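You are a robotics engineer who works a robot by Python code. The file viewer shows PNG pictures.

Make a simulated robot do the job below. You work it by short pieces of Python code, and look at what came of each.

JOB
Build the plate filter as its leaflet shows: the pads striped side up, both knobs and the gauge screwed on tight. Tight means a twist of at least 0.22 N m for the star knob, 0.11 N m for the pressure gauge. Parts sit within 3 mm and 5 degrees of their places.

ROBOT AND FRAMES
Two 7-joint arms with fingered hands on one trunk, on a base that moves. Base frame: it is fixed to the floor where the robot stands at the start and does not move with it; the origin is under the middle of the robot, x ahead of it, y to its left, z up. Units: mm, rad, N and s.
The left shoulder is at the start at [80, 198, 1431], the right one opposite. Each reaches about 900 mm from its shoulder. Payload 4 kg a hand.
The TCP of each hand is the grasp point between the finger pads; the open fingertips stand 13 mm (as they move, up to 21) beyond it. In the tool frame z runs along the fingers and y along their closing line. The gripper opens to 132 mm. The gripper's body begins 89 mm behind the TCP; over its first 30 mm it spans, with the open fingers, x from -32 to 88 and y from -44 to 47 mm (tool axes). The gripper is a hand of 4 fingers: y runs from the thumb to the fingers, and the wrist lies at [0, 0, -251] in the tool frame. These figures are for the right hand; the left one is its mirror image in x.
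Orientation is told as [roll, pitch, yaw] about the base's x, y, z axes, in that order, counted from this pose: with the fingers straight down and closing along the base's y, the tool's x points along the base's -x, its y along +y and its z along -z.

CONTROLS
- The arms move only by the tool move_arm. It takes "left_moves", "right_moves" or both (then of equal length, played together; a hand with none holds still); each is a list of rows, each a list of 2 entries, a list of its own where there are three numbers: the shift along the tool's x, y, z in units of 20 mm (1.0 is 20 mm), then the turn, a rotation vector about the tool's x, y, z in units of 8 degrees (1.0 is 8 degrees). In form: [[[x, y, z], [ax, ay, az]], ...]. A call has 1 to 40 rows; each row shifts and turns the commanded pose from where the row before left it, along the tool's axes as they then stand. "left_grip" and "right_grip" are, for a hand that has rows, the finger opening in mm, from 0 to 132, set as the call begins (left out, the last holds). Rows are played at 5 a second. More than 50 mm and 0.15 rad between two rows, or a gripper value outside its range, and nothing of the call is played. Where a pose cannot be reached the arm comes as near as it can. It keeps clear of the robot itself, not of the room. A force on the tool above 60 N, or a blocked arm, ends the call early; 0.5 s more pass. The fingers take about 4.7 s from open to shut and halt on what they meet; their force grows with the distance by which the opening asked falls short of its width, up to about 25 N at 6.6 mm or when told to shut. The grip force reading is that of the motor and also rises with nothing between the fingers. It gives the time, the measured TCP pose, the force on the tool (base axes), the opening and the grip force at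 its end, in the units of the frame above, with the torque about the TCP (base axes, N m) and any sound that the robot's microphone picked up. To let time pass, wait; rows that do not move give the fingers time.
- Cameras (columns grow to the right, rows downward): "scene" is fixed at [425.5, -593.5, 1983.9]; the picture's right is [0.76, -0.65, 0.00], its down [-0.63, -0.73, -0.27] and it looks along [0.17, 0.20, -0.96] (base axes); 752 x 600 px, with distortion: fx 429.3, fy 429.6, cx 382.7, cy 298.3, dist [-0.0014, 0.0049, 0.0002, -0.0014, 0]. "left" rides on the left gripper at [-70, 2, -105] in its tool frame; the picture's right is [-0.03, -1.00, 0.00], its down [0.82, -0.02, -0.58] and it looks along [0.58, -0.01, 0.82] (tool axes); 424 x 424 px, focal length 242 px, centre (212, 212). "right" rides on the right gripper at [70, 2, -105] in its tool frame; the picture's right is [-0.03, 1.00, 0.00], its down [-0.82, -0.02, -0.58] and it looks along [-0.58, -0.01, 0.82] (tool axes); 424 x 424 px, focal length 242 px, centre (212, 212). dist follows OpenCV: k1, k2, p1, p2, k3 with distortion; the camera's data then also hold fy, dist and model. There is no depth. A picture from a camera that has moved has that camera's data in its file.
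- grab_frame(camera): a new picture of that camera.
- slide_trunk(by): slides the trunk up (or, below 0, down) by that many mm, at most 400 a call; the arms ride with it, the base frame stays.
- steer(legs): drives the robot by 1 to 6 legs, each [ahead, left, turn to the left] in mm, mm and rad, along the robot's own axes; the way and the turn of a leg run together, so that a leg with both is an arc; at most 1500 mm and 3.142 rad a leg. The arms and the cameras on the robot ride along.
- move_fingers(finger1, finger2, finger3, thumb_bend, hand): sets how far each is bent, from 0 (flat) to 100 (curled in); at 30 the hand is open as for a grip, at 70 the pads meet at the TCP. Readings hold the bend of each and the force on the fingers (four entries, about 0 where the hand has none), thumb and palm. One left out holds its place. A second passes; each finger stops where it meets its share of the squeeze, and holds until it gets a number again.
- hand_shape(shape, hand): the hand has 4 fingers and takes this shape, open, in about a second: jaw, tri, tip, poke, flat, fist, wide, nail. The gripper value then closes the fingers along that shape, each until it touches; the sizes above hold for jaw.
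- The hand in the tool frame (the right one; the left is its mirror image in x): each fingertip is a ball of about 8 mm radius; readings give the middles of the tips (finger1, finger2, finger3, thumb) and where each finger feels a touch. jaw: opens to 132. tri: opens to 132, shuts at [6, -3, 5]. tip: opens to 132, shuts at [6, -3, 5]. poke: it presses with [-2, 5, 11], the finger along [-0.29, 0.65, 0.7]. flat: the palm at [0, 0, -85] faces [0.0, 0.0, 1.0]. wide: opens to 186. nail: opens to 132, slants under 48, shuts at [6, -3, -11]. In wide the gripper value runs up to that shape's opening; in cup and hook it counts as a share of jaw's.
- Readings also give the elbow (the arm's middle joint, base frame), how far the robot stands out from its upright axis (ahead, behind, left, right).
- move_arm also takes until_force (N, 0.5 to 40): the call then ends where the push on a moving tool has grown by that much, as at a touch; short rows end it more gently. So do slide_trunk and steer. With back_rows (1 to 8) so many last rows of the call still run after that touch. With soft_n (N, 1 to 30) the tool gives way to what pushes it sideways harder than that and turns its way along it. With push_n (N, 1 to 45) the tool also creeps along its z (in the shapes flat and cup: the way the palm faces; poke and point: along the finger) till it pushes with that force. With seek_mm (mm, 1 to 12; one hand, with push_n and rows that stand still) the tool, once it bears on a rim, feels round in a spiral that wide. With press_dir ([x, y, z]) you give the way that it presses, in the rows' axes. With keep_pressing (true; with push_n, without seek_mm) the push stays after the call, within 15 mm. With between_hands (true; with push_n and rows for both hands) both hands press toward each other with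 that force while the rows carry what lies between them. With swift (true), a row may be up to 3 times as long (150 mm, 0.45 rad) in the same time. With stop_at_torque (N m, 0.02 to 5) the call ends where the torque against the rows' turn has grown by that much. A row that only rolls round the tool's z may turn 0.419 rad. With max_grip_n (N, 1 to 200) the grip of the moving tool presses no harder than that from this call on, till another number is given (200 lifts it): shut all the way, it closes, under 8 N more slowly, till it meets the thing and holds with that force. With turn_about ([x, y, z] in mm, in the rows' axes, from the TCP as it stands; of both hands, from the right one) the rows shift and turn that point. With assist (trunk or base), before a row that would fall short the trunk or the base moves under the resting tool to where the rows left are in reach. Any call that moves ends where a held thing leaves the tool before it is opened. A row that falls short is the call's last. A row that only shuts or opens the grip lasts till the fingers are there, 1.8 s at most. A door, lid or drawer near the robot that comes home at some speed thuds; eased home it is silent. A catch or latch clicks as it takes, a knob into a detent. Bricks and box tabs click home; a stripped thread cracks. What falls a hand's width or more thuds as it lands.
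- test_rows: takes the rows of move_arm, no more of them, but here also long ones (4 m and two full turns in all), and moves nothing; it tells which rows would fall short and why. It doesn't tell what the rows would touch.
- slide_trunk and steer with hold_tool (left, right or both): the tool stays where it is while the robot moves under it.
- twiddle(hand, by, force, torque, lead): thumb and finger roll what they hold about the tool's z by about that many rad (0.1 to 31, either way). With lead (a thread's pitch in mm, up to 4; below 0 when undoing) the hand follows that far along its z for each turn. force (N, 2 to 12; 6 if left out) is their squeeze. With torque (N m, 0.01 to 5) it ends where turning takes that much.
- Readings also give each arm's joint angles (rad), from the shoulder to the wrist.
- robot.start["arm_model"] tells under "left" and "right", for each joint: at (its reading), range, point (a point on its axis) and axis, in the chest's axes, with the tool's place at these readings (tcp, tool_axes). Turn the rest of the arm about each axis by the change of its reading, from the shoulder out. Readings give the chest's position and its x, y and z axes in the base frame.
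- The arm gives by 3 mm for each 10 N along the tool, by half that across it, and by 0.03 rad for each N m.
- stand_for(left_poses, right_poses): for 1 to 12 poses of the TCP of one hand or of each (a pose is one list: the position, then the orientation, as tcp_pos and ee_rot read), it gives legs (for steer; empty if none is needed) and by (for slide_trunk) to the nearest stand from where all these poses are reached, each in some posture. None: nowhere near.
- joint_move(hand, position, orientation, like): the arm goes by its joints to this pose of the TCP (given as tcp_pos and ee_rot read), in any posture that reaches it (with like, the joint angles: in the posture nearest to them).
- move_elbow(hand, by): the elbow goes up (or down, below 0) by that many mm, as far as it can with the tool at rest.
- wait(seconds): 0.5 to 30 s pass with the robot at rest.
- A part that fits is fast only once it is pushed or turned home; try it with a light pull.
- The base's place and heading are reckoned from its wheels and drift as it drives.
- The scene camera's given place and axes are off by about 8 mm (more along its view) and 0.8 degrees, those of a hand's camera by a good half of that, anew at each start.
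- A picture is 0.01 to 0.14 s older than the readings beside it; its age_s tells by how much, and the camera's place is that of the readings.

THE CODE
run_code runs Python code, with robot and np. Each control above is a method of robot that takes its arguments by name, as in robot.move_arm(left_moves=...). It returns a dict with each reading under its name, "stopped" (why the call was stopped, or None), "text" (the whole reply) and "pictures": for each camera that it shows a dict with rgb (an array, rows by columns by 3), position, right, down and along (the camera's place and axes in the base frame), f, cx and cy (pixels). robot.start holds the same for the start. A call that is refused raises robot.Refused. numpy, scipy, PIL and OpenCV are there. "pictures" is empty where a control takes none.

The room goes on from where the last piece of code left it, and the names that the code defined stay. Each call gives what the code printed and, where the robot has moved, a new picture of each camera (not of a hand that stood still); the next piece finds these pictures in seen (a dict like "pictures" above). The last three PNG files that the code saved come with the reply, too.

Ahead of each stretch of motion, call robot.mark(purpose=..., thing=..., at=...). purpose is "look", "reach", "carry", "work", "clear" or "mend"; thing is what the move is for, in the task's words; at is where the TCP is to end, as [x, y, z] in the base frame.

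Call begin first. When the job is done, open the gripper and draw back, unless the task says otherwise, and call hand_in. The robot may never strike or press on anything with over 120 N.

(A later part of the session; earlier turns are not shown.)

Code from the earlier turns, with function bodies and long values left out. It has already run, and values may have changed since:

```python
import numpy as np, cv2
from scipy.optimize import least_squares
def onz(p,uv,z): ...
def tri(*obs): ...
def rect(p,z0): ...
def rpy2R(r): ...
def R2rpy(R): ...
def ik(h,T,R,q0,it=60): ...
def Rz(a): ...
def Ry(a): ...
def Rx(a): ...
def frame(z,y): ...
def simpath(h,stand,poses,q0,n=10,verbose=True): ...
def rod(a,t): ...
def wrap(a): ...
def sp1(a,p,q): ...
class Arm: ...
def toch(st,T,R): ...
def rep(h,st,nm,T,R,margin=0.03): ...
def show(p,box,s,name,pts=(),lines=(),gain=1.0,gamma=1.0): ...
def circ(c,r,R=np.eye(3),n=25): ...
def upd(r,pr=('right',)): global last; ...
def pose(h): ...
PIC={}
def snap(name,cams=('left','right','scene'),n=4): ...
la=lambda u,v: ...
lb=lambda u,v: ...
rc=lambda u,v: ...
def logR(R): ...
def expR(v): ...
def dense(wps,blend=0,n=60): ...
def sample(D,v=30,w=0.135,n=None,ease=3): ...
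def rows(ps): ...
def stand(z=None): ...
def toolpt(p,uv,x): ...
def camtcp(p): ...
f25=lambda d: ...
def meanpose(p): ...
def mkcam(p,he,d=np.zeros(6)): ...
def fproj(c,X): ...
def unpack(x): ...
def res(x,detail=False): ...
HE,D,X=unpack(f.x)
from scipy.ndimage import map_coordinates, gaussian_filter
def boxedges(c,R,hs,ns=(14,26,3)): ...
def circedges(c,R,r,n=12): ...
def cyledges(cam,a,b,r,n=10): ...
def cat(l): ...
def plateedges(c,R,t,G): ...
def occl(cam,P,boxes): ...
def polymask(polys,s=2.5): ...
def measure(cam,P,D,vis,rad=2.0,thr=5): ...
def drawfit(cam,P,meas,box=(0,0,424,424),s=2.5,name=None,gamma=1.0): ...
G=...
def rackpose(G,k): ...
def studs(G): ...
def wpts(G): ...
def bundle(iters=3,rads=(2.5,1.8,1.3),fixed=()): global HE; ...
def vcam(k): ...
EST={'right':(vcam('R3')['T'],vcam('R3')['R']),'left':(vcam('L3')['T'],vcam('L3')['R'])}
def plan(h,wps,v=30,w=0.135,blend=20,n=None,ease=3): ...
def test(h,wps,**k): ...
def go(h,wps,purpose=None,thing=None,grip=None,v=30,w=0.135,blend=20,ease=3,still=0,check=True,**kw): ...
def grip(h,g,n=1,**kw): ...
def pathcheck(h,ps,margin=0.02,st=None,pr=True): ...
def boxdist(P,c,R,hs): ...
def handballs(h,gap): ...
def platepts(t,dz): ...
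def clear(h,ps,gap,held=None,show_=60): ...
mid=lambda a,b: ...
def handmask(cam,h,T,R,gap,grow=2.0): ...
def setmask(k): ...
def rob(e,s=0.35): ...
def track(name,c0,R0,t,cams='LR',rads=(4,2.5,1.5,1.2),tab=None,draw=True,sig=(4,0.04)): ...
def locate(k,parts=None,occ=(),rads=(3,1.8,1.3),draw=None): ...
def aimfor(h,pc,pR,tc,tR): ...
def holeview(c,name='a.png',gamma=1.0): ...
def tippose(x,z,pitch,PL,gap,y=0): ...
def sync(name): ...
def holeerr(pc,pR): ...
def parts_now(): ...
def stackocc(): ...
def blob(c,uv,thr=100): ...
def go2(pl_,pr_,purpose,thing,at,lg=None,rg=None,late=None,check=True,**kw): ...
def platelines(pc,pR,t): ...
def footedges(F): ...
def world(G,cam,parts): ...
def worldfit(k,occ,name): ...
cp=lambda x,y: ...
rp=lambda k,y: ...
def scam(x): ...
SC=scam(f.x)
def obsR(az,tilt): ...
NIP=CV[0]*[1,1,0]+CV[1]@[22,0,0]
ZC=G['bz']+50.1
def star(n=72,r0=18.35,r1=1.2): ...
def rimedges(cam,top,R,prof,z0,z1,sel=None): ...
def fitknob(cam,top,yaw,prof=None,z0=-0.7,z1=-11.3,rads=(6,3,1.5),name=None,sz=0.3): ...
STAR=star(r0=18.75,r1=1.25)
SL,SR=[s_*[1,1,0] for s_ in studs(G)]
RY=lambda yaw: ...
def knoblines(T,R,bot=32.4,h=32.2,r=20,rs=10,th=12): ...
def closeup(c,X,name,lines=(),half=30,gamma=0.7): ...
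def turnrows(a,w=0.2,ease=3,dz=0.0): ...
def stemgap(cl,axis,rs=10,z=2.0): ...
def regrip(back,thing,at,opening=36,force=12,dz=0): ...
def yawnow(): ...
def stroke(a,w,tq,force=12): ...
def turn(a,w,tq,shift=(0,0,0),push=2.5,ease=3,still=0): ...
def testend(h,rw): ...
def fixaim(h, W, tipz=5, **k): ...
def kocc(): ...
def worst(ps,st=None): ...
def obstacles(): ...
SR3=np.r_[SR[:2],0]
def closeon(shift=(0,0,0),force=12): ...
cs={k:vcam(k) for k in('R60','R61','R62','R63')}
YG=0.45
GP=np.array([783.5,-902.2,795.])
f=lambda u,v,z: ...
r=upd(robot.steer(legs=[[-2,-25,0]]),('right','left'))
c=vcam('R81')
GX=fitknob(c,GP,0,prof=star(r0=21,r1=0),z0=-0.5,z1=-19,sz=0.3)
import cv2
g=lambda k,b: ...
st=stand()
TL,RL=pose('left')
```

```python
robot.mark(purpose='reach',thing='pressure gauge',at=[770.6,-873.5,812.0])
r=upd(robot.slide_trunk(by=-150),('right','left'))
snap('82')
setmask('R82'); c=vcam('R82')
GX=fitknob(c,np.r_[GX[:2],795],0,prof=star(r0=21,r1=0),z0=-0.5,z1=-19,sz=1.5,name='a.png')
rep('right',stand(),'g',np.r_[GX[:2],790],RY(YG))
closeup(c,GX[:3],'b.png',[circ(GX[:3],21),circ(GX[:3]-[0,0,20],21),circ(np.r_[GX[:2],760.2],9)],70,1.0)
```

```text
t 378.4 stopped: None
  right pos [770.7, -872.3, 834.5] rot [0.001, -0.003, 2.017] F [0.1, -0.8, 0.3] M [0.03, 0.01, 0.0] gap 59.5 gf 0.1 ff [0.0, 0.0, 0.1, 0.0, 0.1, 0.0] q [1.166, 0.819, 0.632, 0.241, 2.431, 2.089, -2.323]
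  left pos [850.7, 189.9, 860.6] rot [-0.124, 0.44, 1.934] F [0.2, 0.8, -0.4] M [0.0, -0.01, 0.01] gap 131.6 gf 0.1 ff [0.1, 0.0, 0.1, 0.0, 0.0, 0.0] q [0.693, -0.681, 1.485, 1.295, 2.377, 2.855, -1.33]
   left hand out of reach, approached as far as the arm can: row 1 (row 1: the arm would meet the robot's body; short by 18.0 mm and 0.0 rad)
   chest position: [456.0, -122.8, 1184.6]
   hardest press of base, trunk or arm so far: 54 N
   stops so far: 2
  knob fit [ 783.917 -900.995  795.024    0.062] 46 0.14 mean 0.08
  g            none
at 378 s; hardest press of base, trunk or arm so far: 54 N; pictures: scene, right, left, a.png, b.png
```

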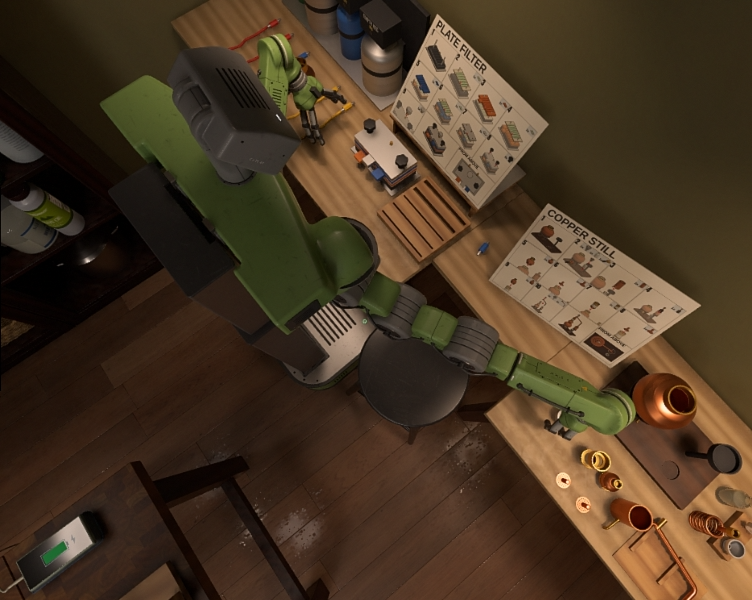

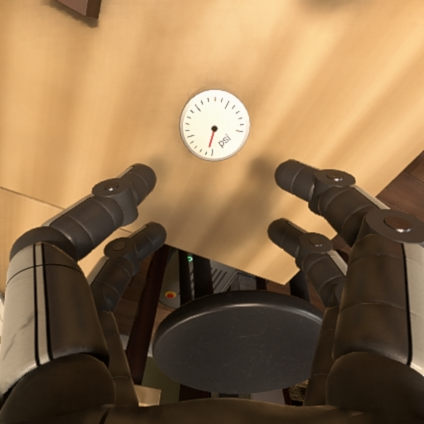

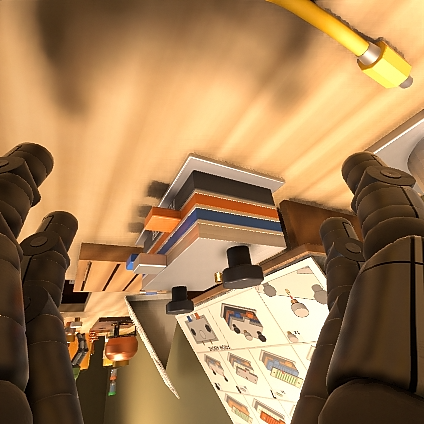

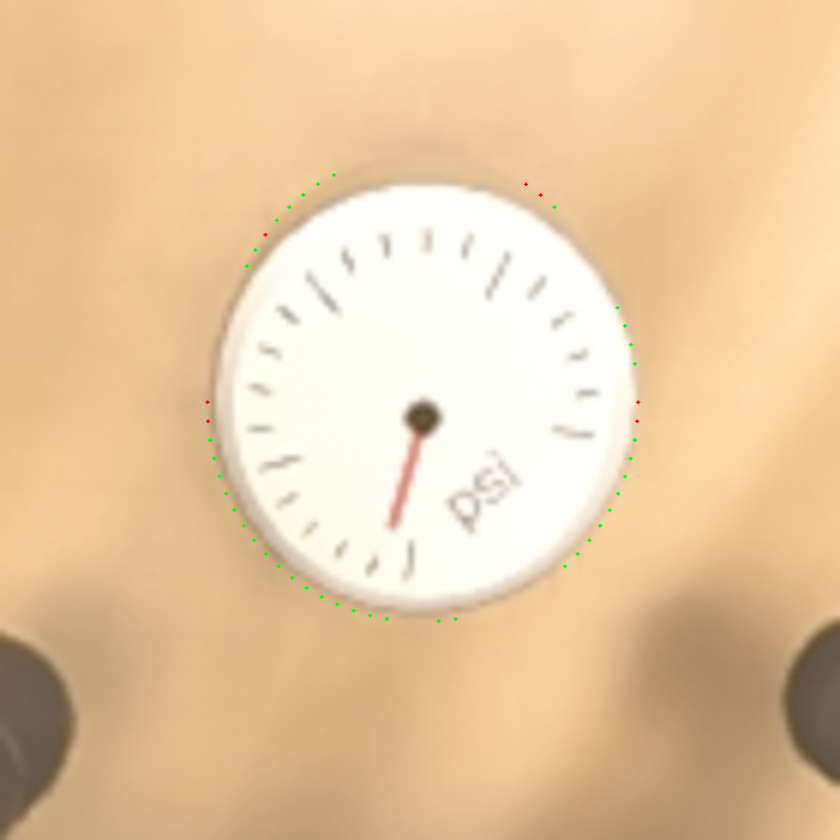

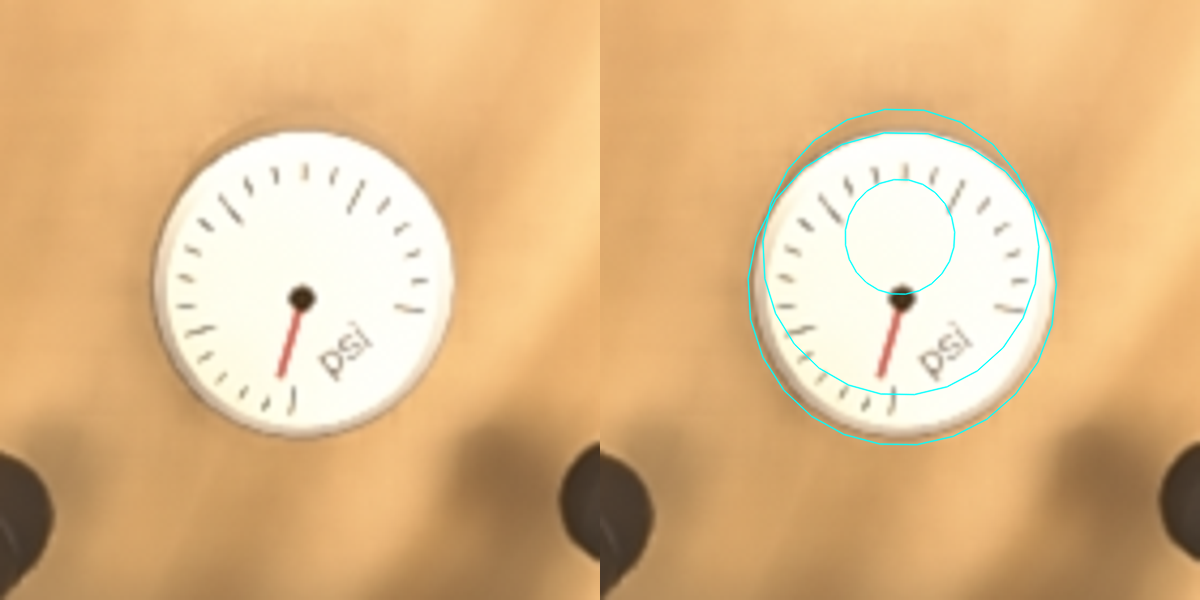

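```python
def hub(c,X,rad=2.6):
    u=fproj(c,X)[0]; im=np.clip(c['rgb'],0,255).astype(float)[...,0]; yy,xx=np.mgrid[:im.shape[0],:im.shape[1]]+0.5
    m=np.hypot(xx-u[0],yy-u[1])<6; sm=gaussian_filter(im,0.8); i=np.where(m,sm,999).argmin(); u=np.array([xx.flat[i],yy.flat[i]]); bg=np.percentile(im[m],70)
    for _ in range(5):
        w=np.clip(bg-im-15,0,None)*(np.hypot(xx-u[0],yy-u[1])<rad); u=np.array([(w*xx).sum(),(w*yy).sum()])/w.sum()
    return u
for k in('R80','R81','R82'): cs[k]=vcam(k)
ob=[(cs[k],hub(cs[k],np.array([785,-902,794.5]),4.5 if k=='R82' else 3)) for k in cs]
print([o[1] for o in ob]); print(tri(*ob)); print(tri(*ob[:4]))
for r0 in(20,20.5,21):
    for k in('R61','R82'): print(r0,k,end=''); fitknob(cs[k],np.array([785,-902,795]),0,prof=star(r0=r0,r1=0),z0=-0.7,z1=-19,sz=5)
EST['right']=(c['T'],c['R']); print(EST['right'][0])
for z in(792,790,788):
    W=[(np.r_[GX[:2]+[-3,7],812],RY(YG)),(np.r_[GX[:2],z],RY(YG))]
    print(z,test('right',W,v=8,blend=12))
```

```text
[array([166.857, 228.155]), array([150.033, 299.247]), array([133.603, 319.703]), array([155.999, 221.571]), array([222.597,  74.288]), array([213.038,  92.072]), array([214.487, 128.804])]
(array([ 784.148, -903.539,  796.561]), [7.8, 0.9, 1.7, 7.3, 1.7, 2.4, 1.7])
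(array([ 788.179, -903.993,  792.96 ]), [7.0, 1.0, 2.1, 7.2])
20 R61  knob fit [ 786.187 -903.455  794.672    0.282] 36 0.14 mean -0.07
20 R82  knob fit [ 782.909 -900.182  793.24    -0.073] 60 0.45 mean -0.19
20.5 R61  knob fit [ 788.946 -902.311  792.595    0.282] 34 0.16 mean -0.05
20.5 R82  knob fit [ 784.112 -901.743  795.044   -0.118] 54 0.15 mean 0.03
21 R61  knob fit [ 789.44  -901.792  792.196    0.341] 28 0.23 mean -0.02
21 R82  knob fit [ 784.002 -900.959  794.652    0.122] 53 0.19 mean 0.26
[ 770.102 -872.227  834.01 ]
792 every row is in reach
right fingertips at the last pose, as now bent (base frame): [[758.0, -934.0, 785.0], [742.0, -901.0, 785.0], [811.0, -868.0, 785.0], [827.0, -902.0, 784.0]]
790 every row is in reach
right fingertips at the last pose, as now bent (base frame): [[758.0, -934.0, 783.0], [742.0, -901.0, 783.0], [811.0, -868.0, 784.0], [827.0, -902.0, 783.0]]
788 every row is in reach
right fingertips at the last pose, as now bent (base frame): [[758.0, -933.0, 781.0], [742.0, -901.0, 781.0], [811.0, -868.0, 782.0], [827.0, -901.0, 781.0]]
at 378 s; hardest press of base, trunk or arm so far: 54 N; pictures: scene
```

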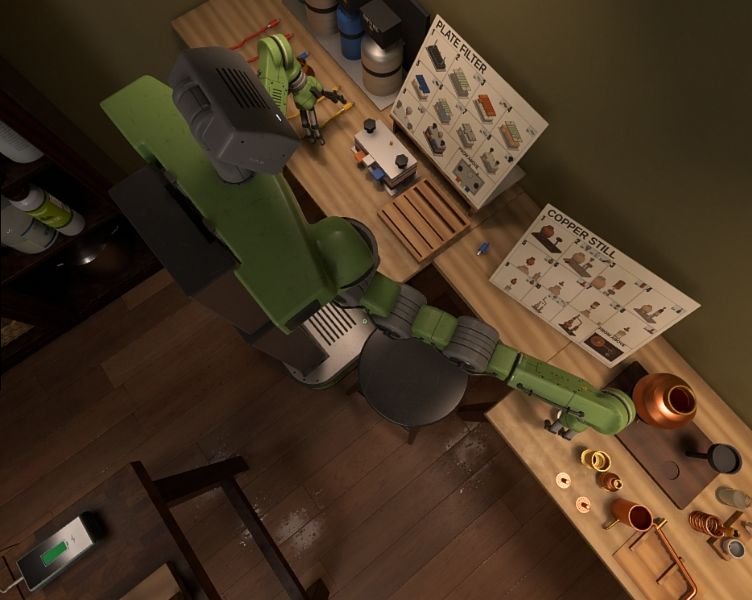

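```python
print(tri(*[ob[i] for i in(1,2,4,5,6)]))
GT=np.array([784.1,-901.8,791.5])
W=[(GT+[-2.5,5.5,21],RY(YG)),(GT,RY(YG))]
r=go('right',W,'reach','pressure gauge',grip=50,v=8,blend=12,until_force=5)
snap('83',('right',)); setmask('R83'); c=vcam('R83')
GX=fitknob(c,np.r_[GT[:2],795],0,prof=star(r0=20.5,r1=0),z0=-0.7,z1=-19,sz=1.0,name='a.png')
print('in tool',c['R'].T@(GX[:3]-c['T']),c['T'],R2rpy(c['R']))
h83=hub(c,GX[:3],5); print(c['R'].T@(onz(c,h83,795)-c['T']), c['R'].T@(onz(c,h83,796.5)-c['T']),tri((c,h83),ob[6],ob[5]))
```

```text
(array([ 783.724, -902.287,  795.457]), [1.6, 1.0, 0.5, 1.3, 0.9])
t 381.5 stopped: None
  right pos [786.2, -901.4, 790.0] rot [-0.003, 0.002, 2.015] F [0.8, -0.9, -0.1] M [-0.01, -0.03, 0.01] gap 49.5 gf 0.0 ff [0.0, 0.0, 0.0, 0.0, 0.1, 0.0] q [1.164, 1.237, -0.082, 0.374, 2.56, 1.847, -2.196]
   right joints allow a turn about the tool's z of: [0.0, 0.0]
   chest position: [456.5, -124.9, 1181.5]
   hardest press of base, trunk or arm so far: 54 N
   stops so far: 2
  rows 10 reading - aim [ 2.1  0.4 -1.5] [-0.001 -0.004 -0.006]
  knob fit [ 784.714 -901.547  794.712    0.131] 45 0.14 mean -0.01
in tool [ 0.838  0.534 -3.865] [ 784.848 -900.56   790.848] [-0.003  0.001  2.015]
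[ 1.197  0.466 -4.152] [ 2.278  0.456 -5.651] (array([ 783.656, -900.528,  792.499]), [0.6, 0.2, 0.6])
at 381 s; hardest press of base, trunk or arm so far: 54 N; pictures: scene, right, a.png
```

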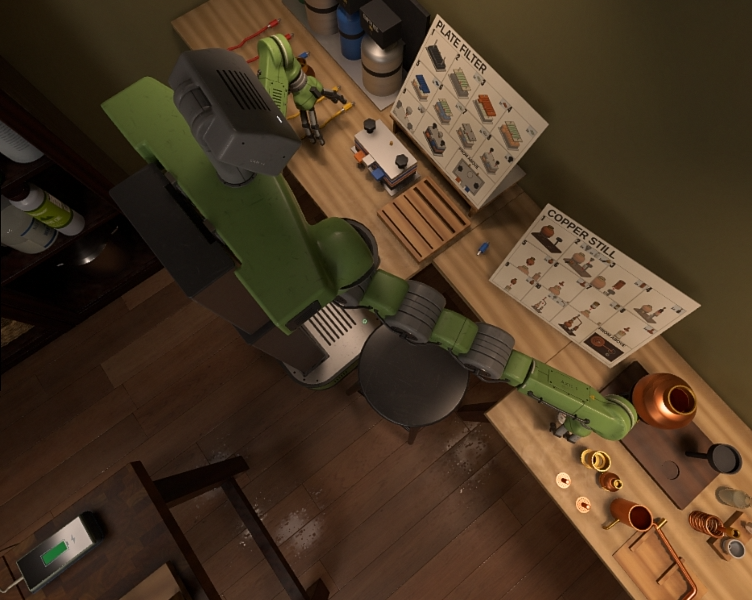

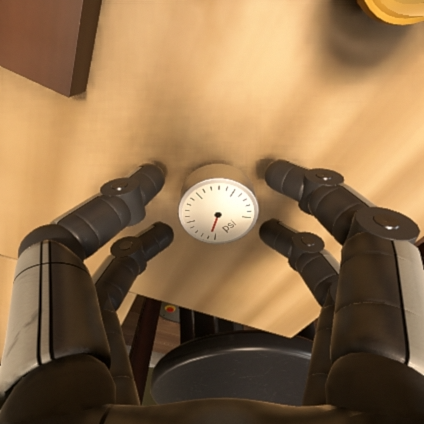

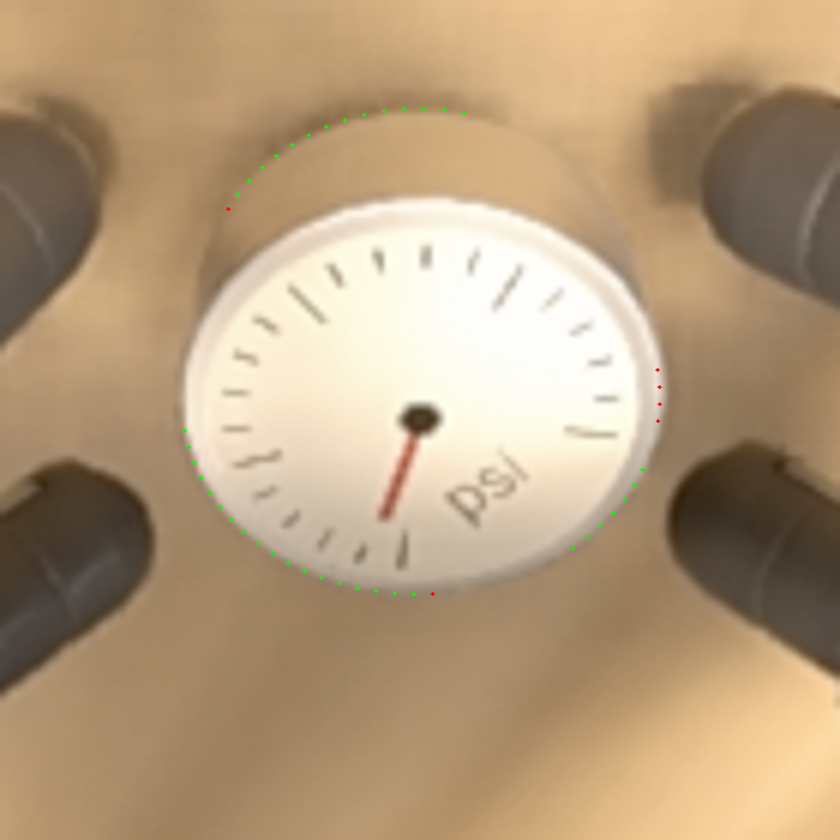

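```python
r=grip('right',0,1,max_grip_n=12)
print(r['text'].split('right_tcp_pos')[1])
snap('84',('right',)); setmask('R84'); c=vcam('R84')
GX=fitknob(c,GX[:3],0,prof=star(r0=20.5,r1=0),z0=-0.7,z1=-19,sz=1.0,name='a.png')
print('in tool',c['R'].T@(GX[:3]-c['T']),c['T'],R2rpy(c['R'])); h84=hub(c,GX[:3],5); print(h83,h84)
```

```text
t 383.5 stopped: None
  right pos [786.3, -901.4, 789.9] rot [-0.001, 0.002, 2.015] F [0.2, 0.2, 0.4] M [-0.03, 0.01, 0.0] gap 22.2 gf 8.4 ff [7.1, 7.2, 6.5, 0.0, 7.3, 0.1] q [1.164, 1.239, -0.082, 0.372, 2.56, 1.847, -2.196]
   right joints allow a turn about the tool's z of: [0.0, 0.0]
   chest position: [456.6, -125.0, 1181.4]
   hardest press of base, trunk or arm so far: 54 N
   stops so far: 2
  tips [[17.8, 18.6, 5.8], [-18.0, 18.4, 4.1], [-18.0, -18.9, 4.4], [18.6, -16.5, 4.6]]
: [786.3, -901.4, 789.9]
right_ee_rot: [-0.001, 0.002, 2.015]
right_wrist_force: [0.2, 0.2, 0.4]
right_mean force: [-0.15, 0.02, 0.01]
right_torque: [-0.03, 0.01, 0.0]
right_finger_gap: 22.2
right_finger_force: 8.4
right_shape: tri
right_bend: [64.0, 63.0, 64.0, 64.0]
right_finger forces: [7.1, 7.2, 6.5, 0.0, 7.3, 0.1]
right_fingertips: [[17.8, 18.6, 5.8], [-18.0, 18.4, 4.1], [-18.0, -18.9, 4.4], [18.6, -16.5, 4.6]]
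right_touch: [[13.7, 15.1, 4.4], [-14.3, 15.4, 5.1], [-14.2, -15.5, 5.0], [15.0, -12.3, 4.4]]
right_joint angles: [1.164, 1.239, -0.082, 0.372, 2.56, 1.847, -2.196]
right_elbow: [663.8, -618.6, 1091.3]
right joints allow a turn about the tool's z of: [0.0, 0.0]
trunk travel left (down, up): [-591.0, 249.0]
robot x, y, heading: [453.8, -121.6, 0.002]
stands out: [483.0, 275.0, 455.0, 869.0]
chest position: [456.6, -125.0, 1181.4]
chest axes: [[1.0, -0.0007, -0.0015], [0.0007, 1.0, 0.0017], [0.0015, -0.0017, 1.0]]
hardest press of base, trunk or arm so far: 54 N
stops so far: 2
  knob fit [ 785.301 -900.683  796.39     0.001] 20 0.16 mean -0.3
in tool [ 0.284 -0.283 -5.579] [ 784.934 -900.548  790.81 ] [-0.002  0.001  2.015]
[218.    215.151] [216.764 219.209]
at 383 s; hardest press of base, trunk or arm so far: 54 N; pictures: scene, right, a.png
```

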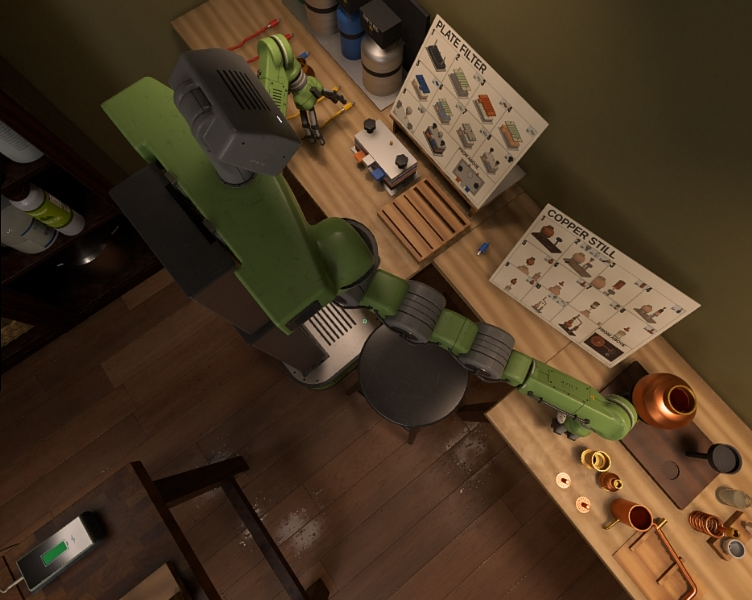

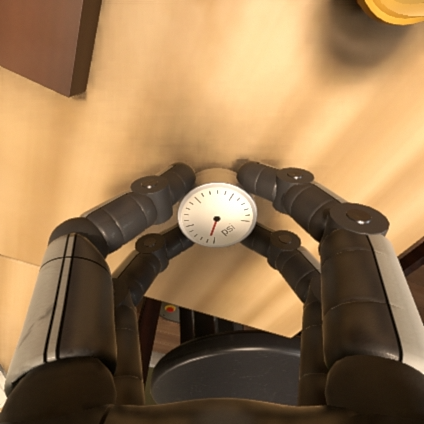

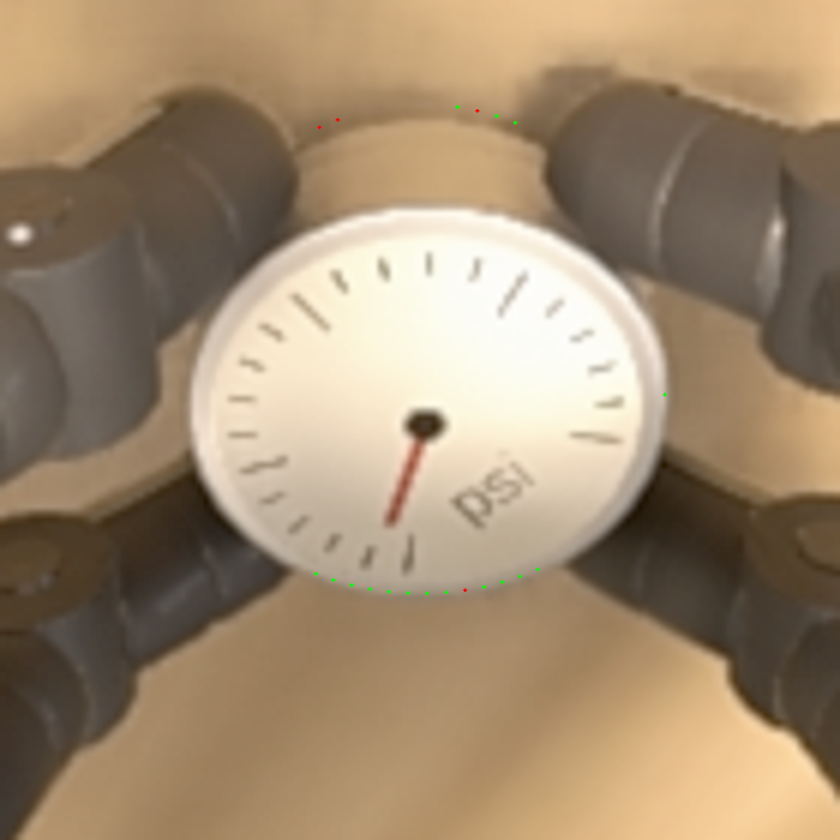

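```python
robot.mark(purpose='carry',thing='pressure gauge',at=[786.3,-901.4,925.0])
r=upd(robot.slide_trunk(by=135),('right','left'))
snap('85'); setmask('R85'); c=vcam('R85'); print(hub(c,c['T']+[0,0,5],5))
GB=30.5
gb=np.array([[0,0,4,21],[0,0,22,10]],float)
NIP3=np.r_[NIP[:2],0]
EST['right']=(c['T'],c['R'])
YN=2.62
pts=[c['T'],np.array([826,-700,925.]),np.array([886,-530,920.]),np.array([921,-420,918.]),np.array([945,-270,918.]),np.array([952,-100,925.]),NIP3+[0,0,925],NIP3+[0,0,897]]
L=np.r_[0,np.cumsum([np.linalg.norm(b-a) for a,b in zip(pts[:-1],pts[1:])])]
W=[(p,RY(YG+(YN-YG)*min(1,l/L[-2]))) for p,l in zip(pts,L)][1:]
ps=plan('right',W,v=28,blend=20); print(len(ps)); clear('right',ps,24,held=gb); worst(ps[::2]); print(test('right',W,v=28,blend=20))
rep('right',stand(),'nip',NIP3+[0,0,880],RY(YN))
cl=locate('L85',occ=kocc(),draw='a.png')
```

```text
t 385.9 stopped: None
  right pos [785.1, -900.1, 923.6] rot [-0.001, 0.0, 2.015] F [0.3, 0.2, -0.8] M [-0.01, 0.0, -0.02] gap 22.5 gf 12.6 ff [9.9, 10.4, 10.0, 0.0, 11.6, 0.0] q [1.164, 1.239, -0.08, 0.374, 2.557, 1.852, -2.197]
  left pos [850.6, 190.9, 994.9] rot [-0.123, 0.44, 1.932] F [-0.6, -0.2, 0.3] M [0.0, -0.03, -0.02] gap 131.6 gf 0.1 ff [0.1, 0.0, 0.1, 0.0, 0.0, 0.0] q [0.695, -0.7, 1.527, 1.269, 2.381, 2.848, -1.328]
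   chest position: [455.6, -124.0, 1314.3]
   hardest press of base, trunk or arm so far: 54 N
   stops so far: 2
[216.486 219.407]
38
  clear ('hand', 'leaflet2') (np.float64(38.1), array([ 912., -449.,  919.]))
  clear ('hand', 'knob1') (np.float64(33.3), array([953.,  13., 899.]))
  clear ('hand', 'studR') (np.float64(54.2), array([952., -66., 925.]))
  clear ('hand', 'nip') (np.float64(39.1), array([953.,  13., 899.]))
  clear ('hand', 'knob0') (np.float64(31.4), array([953.,  13., 899.]))
  clear ('hand', 'base') (np.float64(45.9), array([953.,  13., 899.]))
  clear ('hand', 'studL') (np.float64(53.5), array([953.,  13., 899.]))
  clear ('held', 'leaflet2') (np.float64(49.6), array([ 908., -460.,  919.]))
  clear ('held', 'knob1') (np.float64(21.0), array([952., -45., 925.]))
  clear ('held', 'studR') (np.float64(39.9), array([952., -60., 925.]))
  clear ('held', 'base') (np.float64(26.9), array([953.,  13., 899.]))
  clear ('held', 'nip') (np.float64(15.3), array([953.,  13., 899.]))
  clear ('held', 'knob0') (np.float64(41.3), array([953.,  13., 899.]))
   [ 784. -900.  924.] r 631 q1 1.16 q2 1.26 1.45
   [ 789. -878.  924.] r 613 q1 1.14 q2 0.94 1.23
   [ 800. -826.  924.] r 571 q1 1.09 q2 0.58 1.02
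   [ 811. -772.  925.] r 530 q1 1.02 q2 0.31 0.89
   [ 822. -718.  925.] r 491 q1 0.94 q2 0.07 0.28
   [ 838. -665.  924.] r 459 q1 0.84 q2 -0.12 0.05
   [ 857. -612.  922.] r 435 q1 0.73 q2 -0.26 -0.09
   [ 875. -560.  921.] r 417 q1 0.61 q2 -0.37 -0.21
   [ 893. -507.  920.] r 405 q1 0.48 q2 -0.44 -0.25
   [ 910. -454.  919.] r 399 q1 0.34 q2 -0.46 -0.28
   [ 924. -401.  918.] r 399 q1 0.2 q2 -0.47 -0.28
   [ 933. -346.  918.] r 400 q1 0.06 q2 -0.46 -0.27
   [ 942. -291.  918.] r 409 q1 -0.07 q2 -0.41 -0.22
   [ 946. -236.  919.] r 422 q1 -0.2 q2 -0.34 -0.16
   [ 949. -180.  922.] r 438 q1 -0.33 q2 -0.24 -0.07
   [ 951. -125.  924.] r 461 q1 -0.44 q2 -0.1 0.06
   [952. -69. 925.] r 488 q1 -0.54 q2 0.06 0.21
   [952. -14. 925.] r 519 q1 -0.63 q2 0.24 0.41
   [953.  13. 903.] r 536 q1 -0.67 q2 0.34 0.88
every row is in reach
right fingertips at the last pose, as now bent (base frame): [[977.0, 20.0, 892.0], [960.0, -12.0, 893.0], [928.0, 7.0, 892.0], [947.0, 38.0, 892.0]]
  nip          phi -7..11 [-0.67  0.36  1.07  0.14  2.53  1.9  -2.56] [-0.67  0.63  0.06  1.19  2.23  2.4  -2.86]
  L85 d [ 0.484  0.267 -0.616 -0.001  0.     0.001] 344 0.27 tcp [851.4 190.8 994.8] [-0.122  0.442  1.934]
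at 386 s; hardest press of base, trunk or arm so far: 54 N; pictures: scene, right, left, a.png
```

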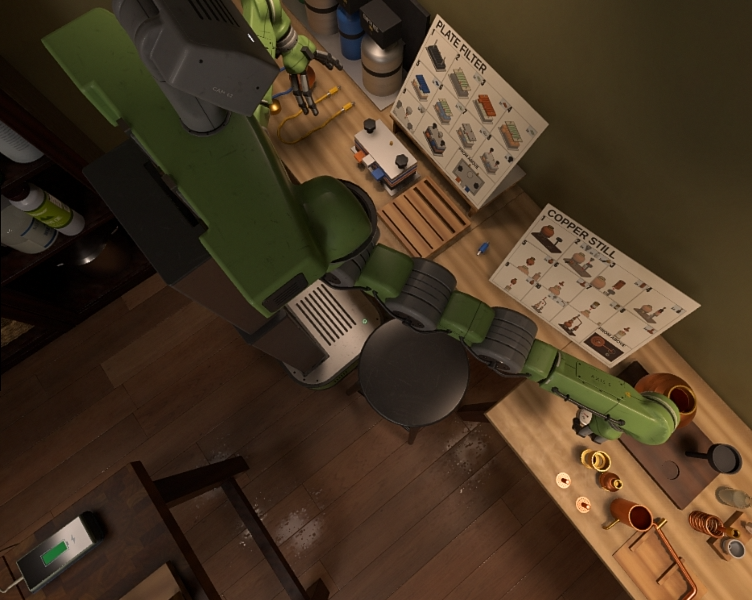

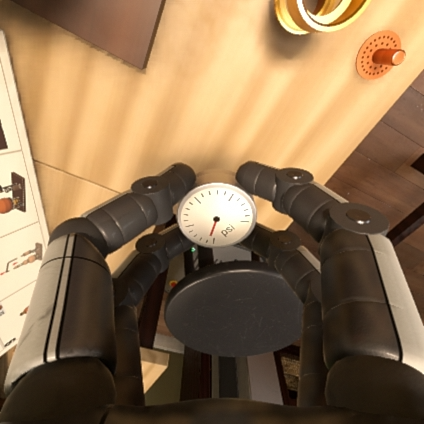

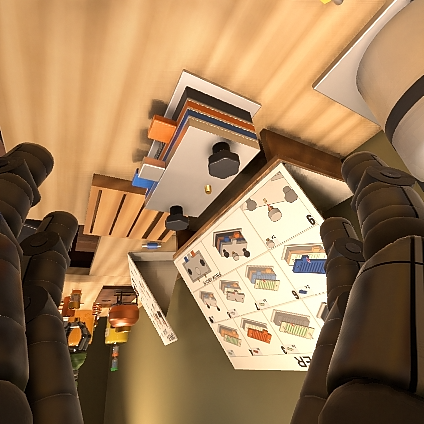

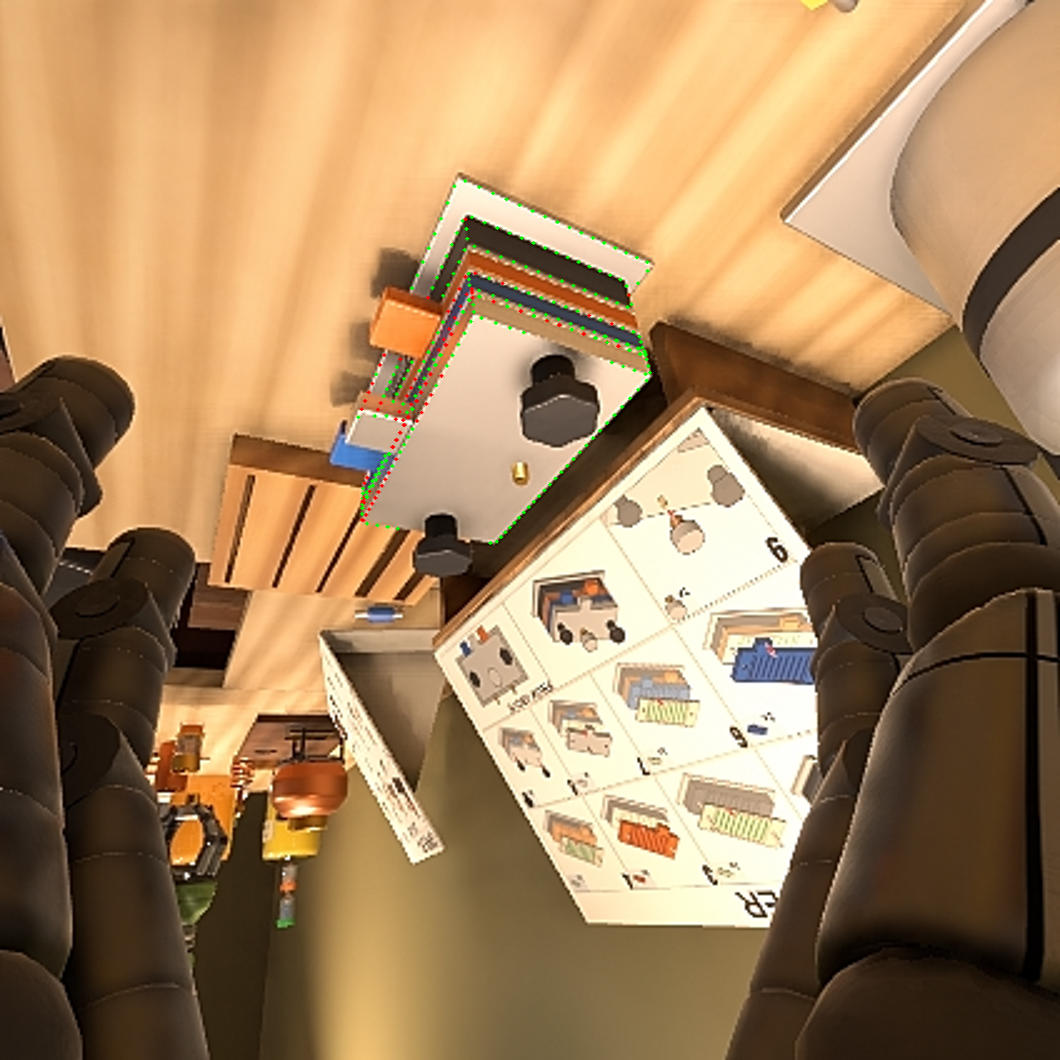

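```python
W[-1]=(NIP3+[0,0,893],RY(YN))
assert fixaim('right',W,v=28,blend=20)
r=go('right',W,'carry','pressure gauge',v=28,blend=20)
snap('86')
cl=locate('L86',occ=kocc()); cr=locate('R86',occ=kocc(),draw='c.png')
def glines(T,R): return [circ(T+R@[0,0,GB],9,R),circ(T+R@[0,0,GB-36],20.5,R),circ(T+R@[0,0,GB-16],20.5,R),circ(NIP3+[0,0,ZC],5),circ(NIP3+[0,0,ZC+11.2],3.8)]
closeup(cl,NIP3+[0,0,865],'a.png',glines(cr['T'],cr['R']),35)
closeup(cr,NIP3+[0,0,865],'b.png',glines(cr['T'],cr['R']),60)
print(hub(cr,cr['T']+[0,0,5],5))
```

```text
dry run True off [-1.   0.1 -0.4]
t 394.6 stopped: None
  right pos [954.2, 11.7, 891.4] rot [0.007, -0.002, -2.097] F [-0.2, 0.2, -0.8] M [-0.02, 0.0, 0.0] gap 22.8 gf 8.3 ff [7.6, 8.4, 7.1, 0.1, 9.7, 0.1] q [-0.674, 0.396, 0.632, 0.782, 2.309, 2.274, -2.77]
   right joints allow a turn about the tool's z of: [5.934, -0.349]
   chest position: [457.4, -119.9, 1317.3]
   hardest press of base, trunk or arm so far: 54 N
   stops so far: 2
  rows 37 reading - aim [ 1.647 -1.145 -1.6  ] [-0.005 -0.005 -0.005]
  L86 d [-0.144 -0.112 -1.485 -0.001  0.001  0.001] 327 0.3 tcp [851.1 192.9 994.6] [-0.122  0.444  1.934]
  R86 d [-0.358  0.681 -1.469 -0.    -0.002  0.001] 100 0.51 tcp [952.3  12.3 889.8] [ 0.009 -0.002 -2.096]
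[216.386 219.375]
at 395 s; hardest press of base, trunk or arm so far: 54 N; pictures: scene, right, c.png, a.png, b.png
```

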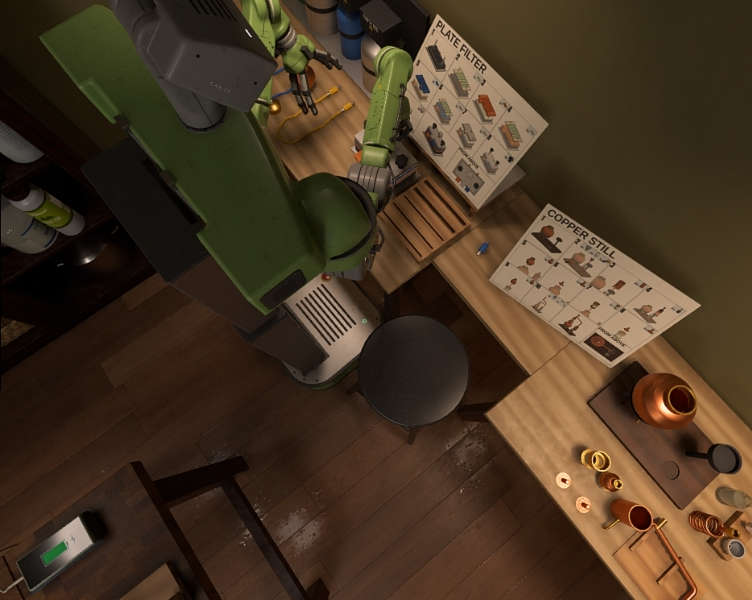

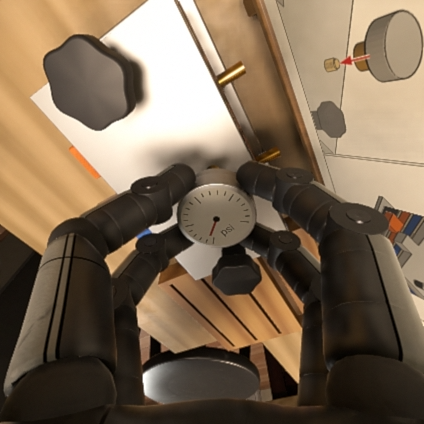

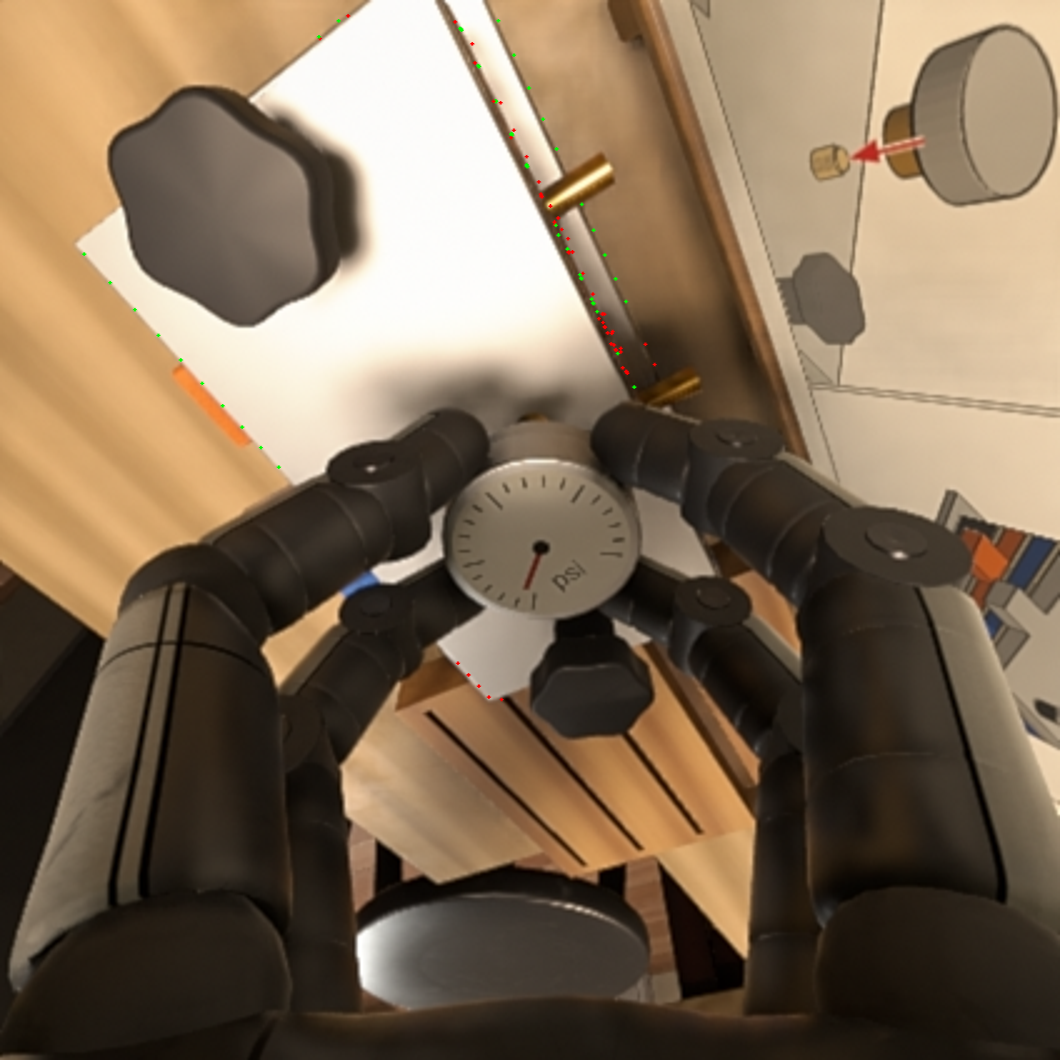

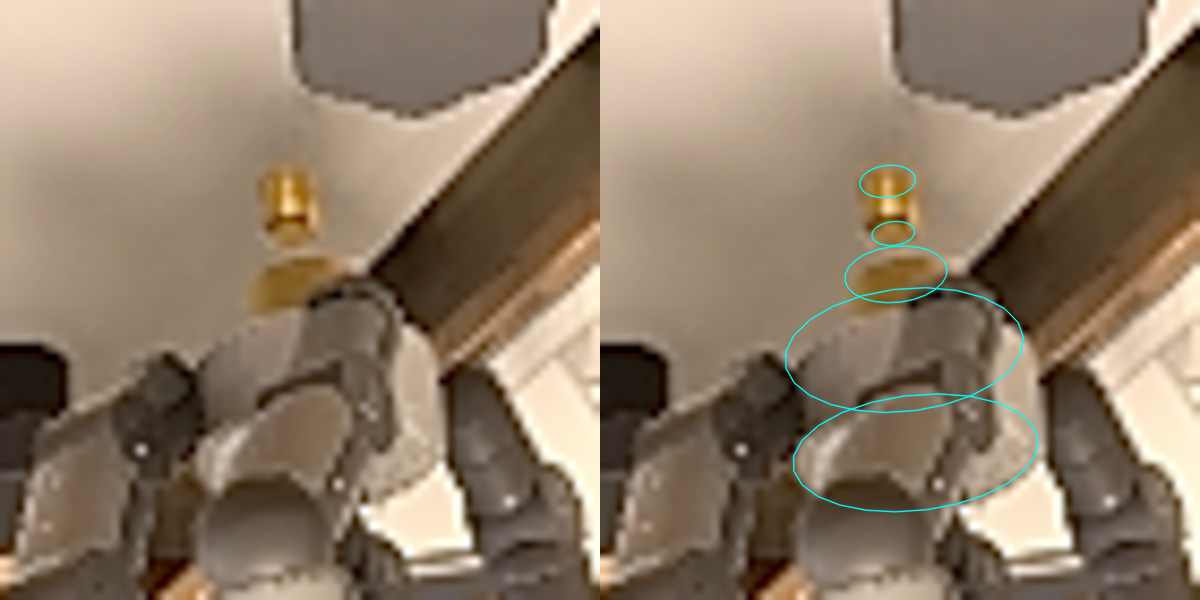

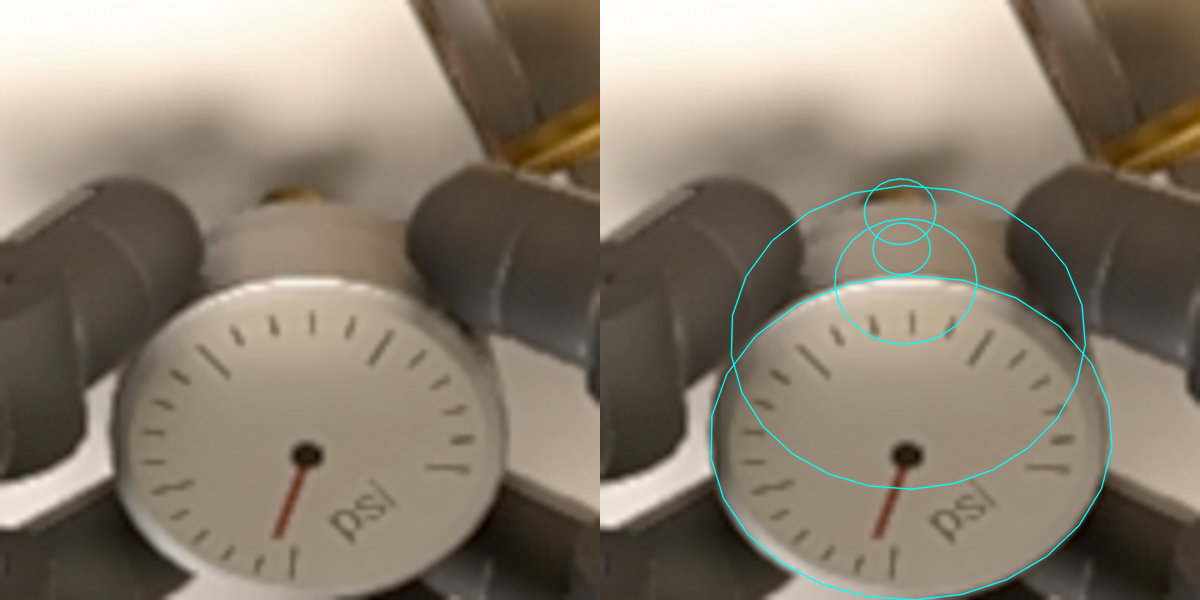

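```python
print(parts_now())
def locate2(k,yaws=None,draw=None,rads=(4,2,1.3)):
    setmask(k); he=HE[PIC[k]['cam']]; c=mkcam(PIC[k],he); tops=[SL+[0,0,ZC+32] if len(SL)==3 else np.r_[SL,ZC+32],SR3+[0,0,ZC+32]]
    global KY
    if yaws is None:
        yaws=[]
        for t in tops:
            sc=[]
            for a in np.arange(0,1.047,0.05):
                P,Dd,sel=rimedges(c,t,Rz(a),STAR,-0.7,-11.3); idx,m,n=measure(c,P,Dd,sel!=0,4,25)
                sc.append((np.abs(((fproj(c,P[idx])-m)*n).sum(1))<1.5).sum() if len(idx) else 0)
            yaws.append(0.05*np.argmax(sc))
    x=np.r_[np.zeros(6),yaws]
    for rad in rads:
        c=mkcam(PIC[k],he,x[:6]); P,Dd,bx=world(G,c,parts_now()); vis=~occl(c,P,bx+kocc()+stackocc())&((np.abs(P[:,2]-ZC)<0.3)|(P[:,2]<768))
        me=measure(c,P,Dd,vis,rad,12); ks=[]
        for t,a in zip(tops,x[6:]):
            Q,Dq,sel=rimedges(c,t,Rz(a),STAR,-0.7,-11.3); ks.append((t,sel,measure(c,Q,Dq,(sel!=0)&~occl(c,Q,kocc()[-1:]),rad,25)))
        def res(x):
            cc=mkcam(PIC[k],he,x[:6]); e=[((fproj(cc,P[me[0]])-me[1])*me[2]).sum(1)]
            for (t,sel,(idx,m,n)),a in zip(ks,x[6:]):
                if len(idx): e.append(((fproj(cc,rimedges(cc,t,Rz(a),STAR,-0.7,-11.3,sel)[0][idx])-m)*n).sum(1))
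            return e
        x0=x.copy(); x=least_squares(lambda x:np.r_[x[:6]/[.9,.9,.9,.0015,.0015,.0015],x[6:]-x0[6:],rob(np.concatenate(res(x)),max(.5,rad/4))],x,x_scale='jac').x
    c=mkcam(PIC[k],he,x[:6]); PIC[k]['fit']=c; KY=x[6:]
    print(' ',k,x,[(len(e),np.median(np.abs(e)).round(2)) for e in res(x)],c['T'],R2rpy(c['R']))
    if draw: drawfit(c,P,me,name=draw)
    return c
cr=locate2('R86')
def glines(T,R): return [circ(T+R@[0,0,GB],8.5,R),circ(T+R@[0,0,GB-36],20.5,R),circ(NIP3+[0,0,ZC],5),circ(NIP3+[0,0,ZC+11.2],3.8)]
closeup(cl,NIP3+[0,0,858],'a.png',glines(cr['T'],cr['R']),20)
closeup(cr,NIP3+[0,0,865],'b.png',glines(cr['T'],cr['R']),60)
```

```text
('base', 'stud', 'extra')
  R86 [ 1.609  0.654 -0.197  0.003  0.     0.002  0.883  0.609] [(57, np.float64(0.19)), (34, np.float64(0.38)), (56, np.float64(0.35))] [954.299  12.279 891.099] [ 0.006 -0.001 -2.095]
at 395 s; hardest press of base, trunk or arm so far: 54 N; pictures: a.png, b.png
```

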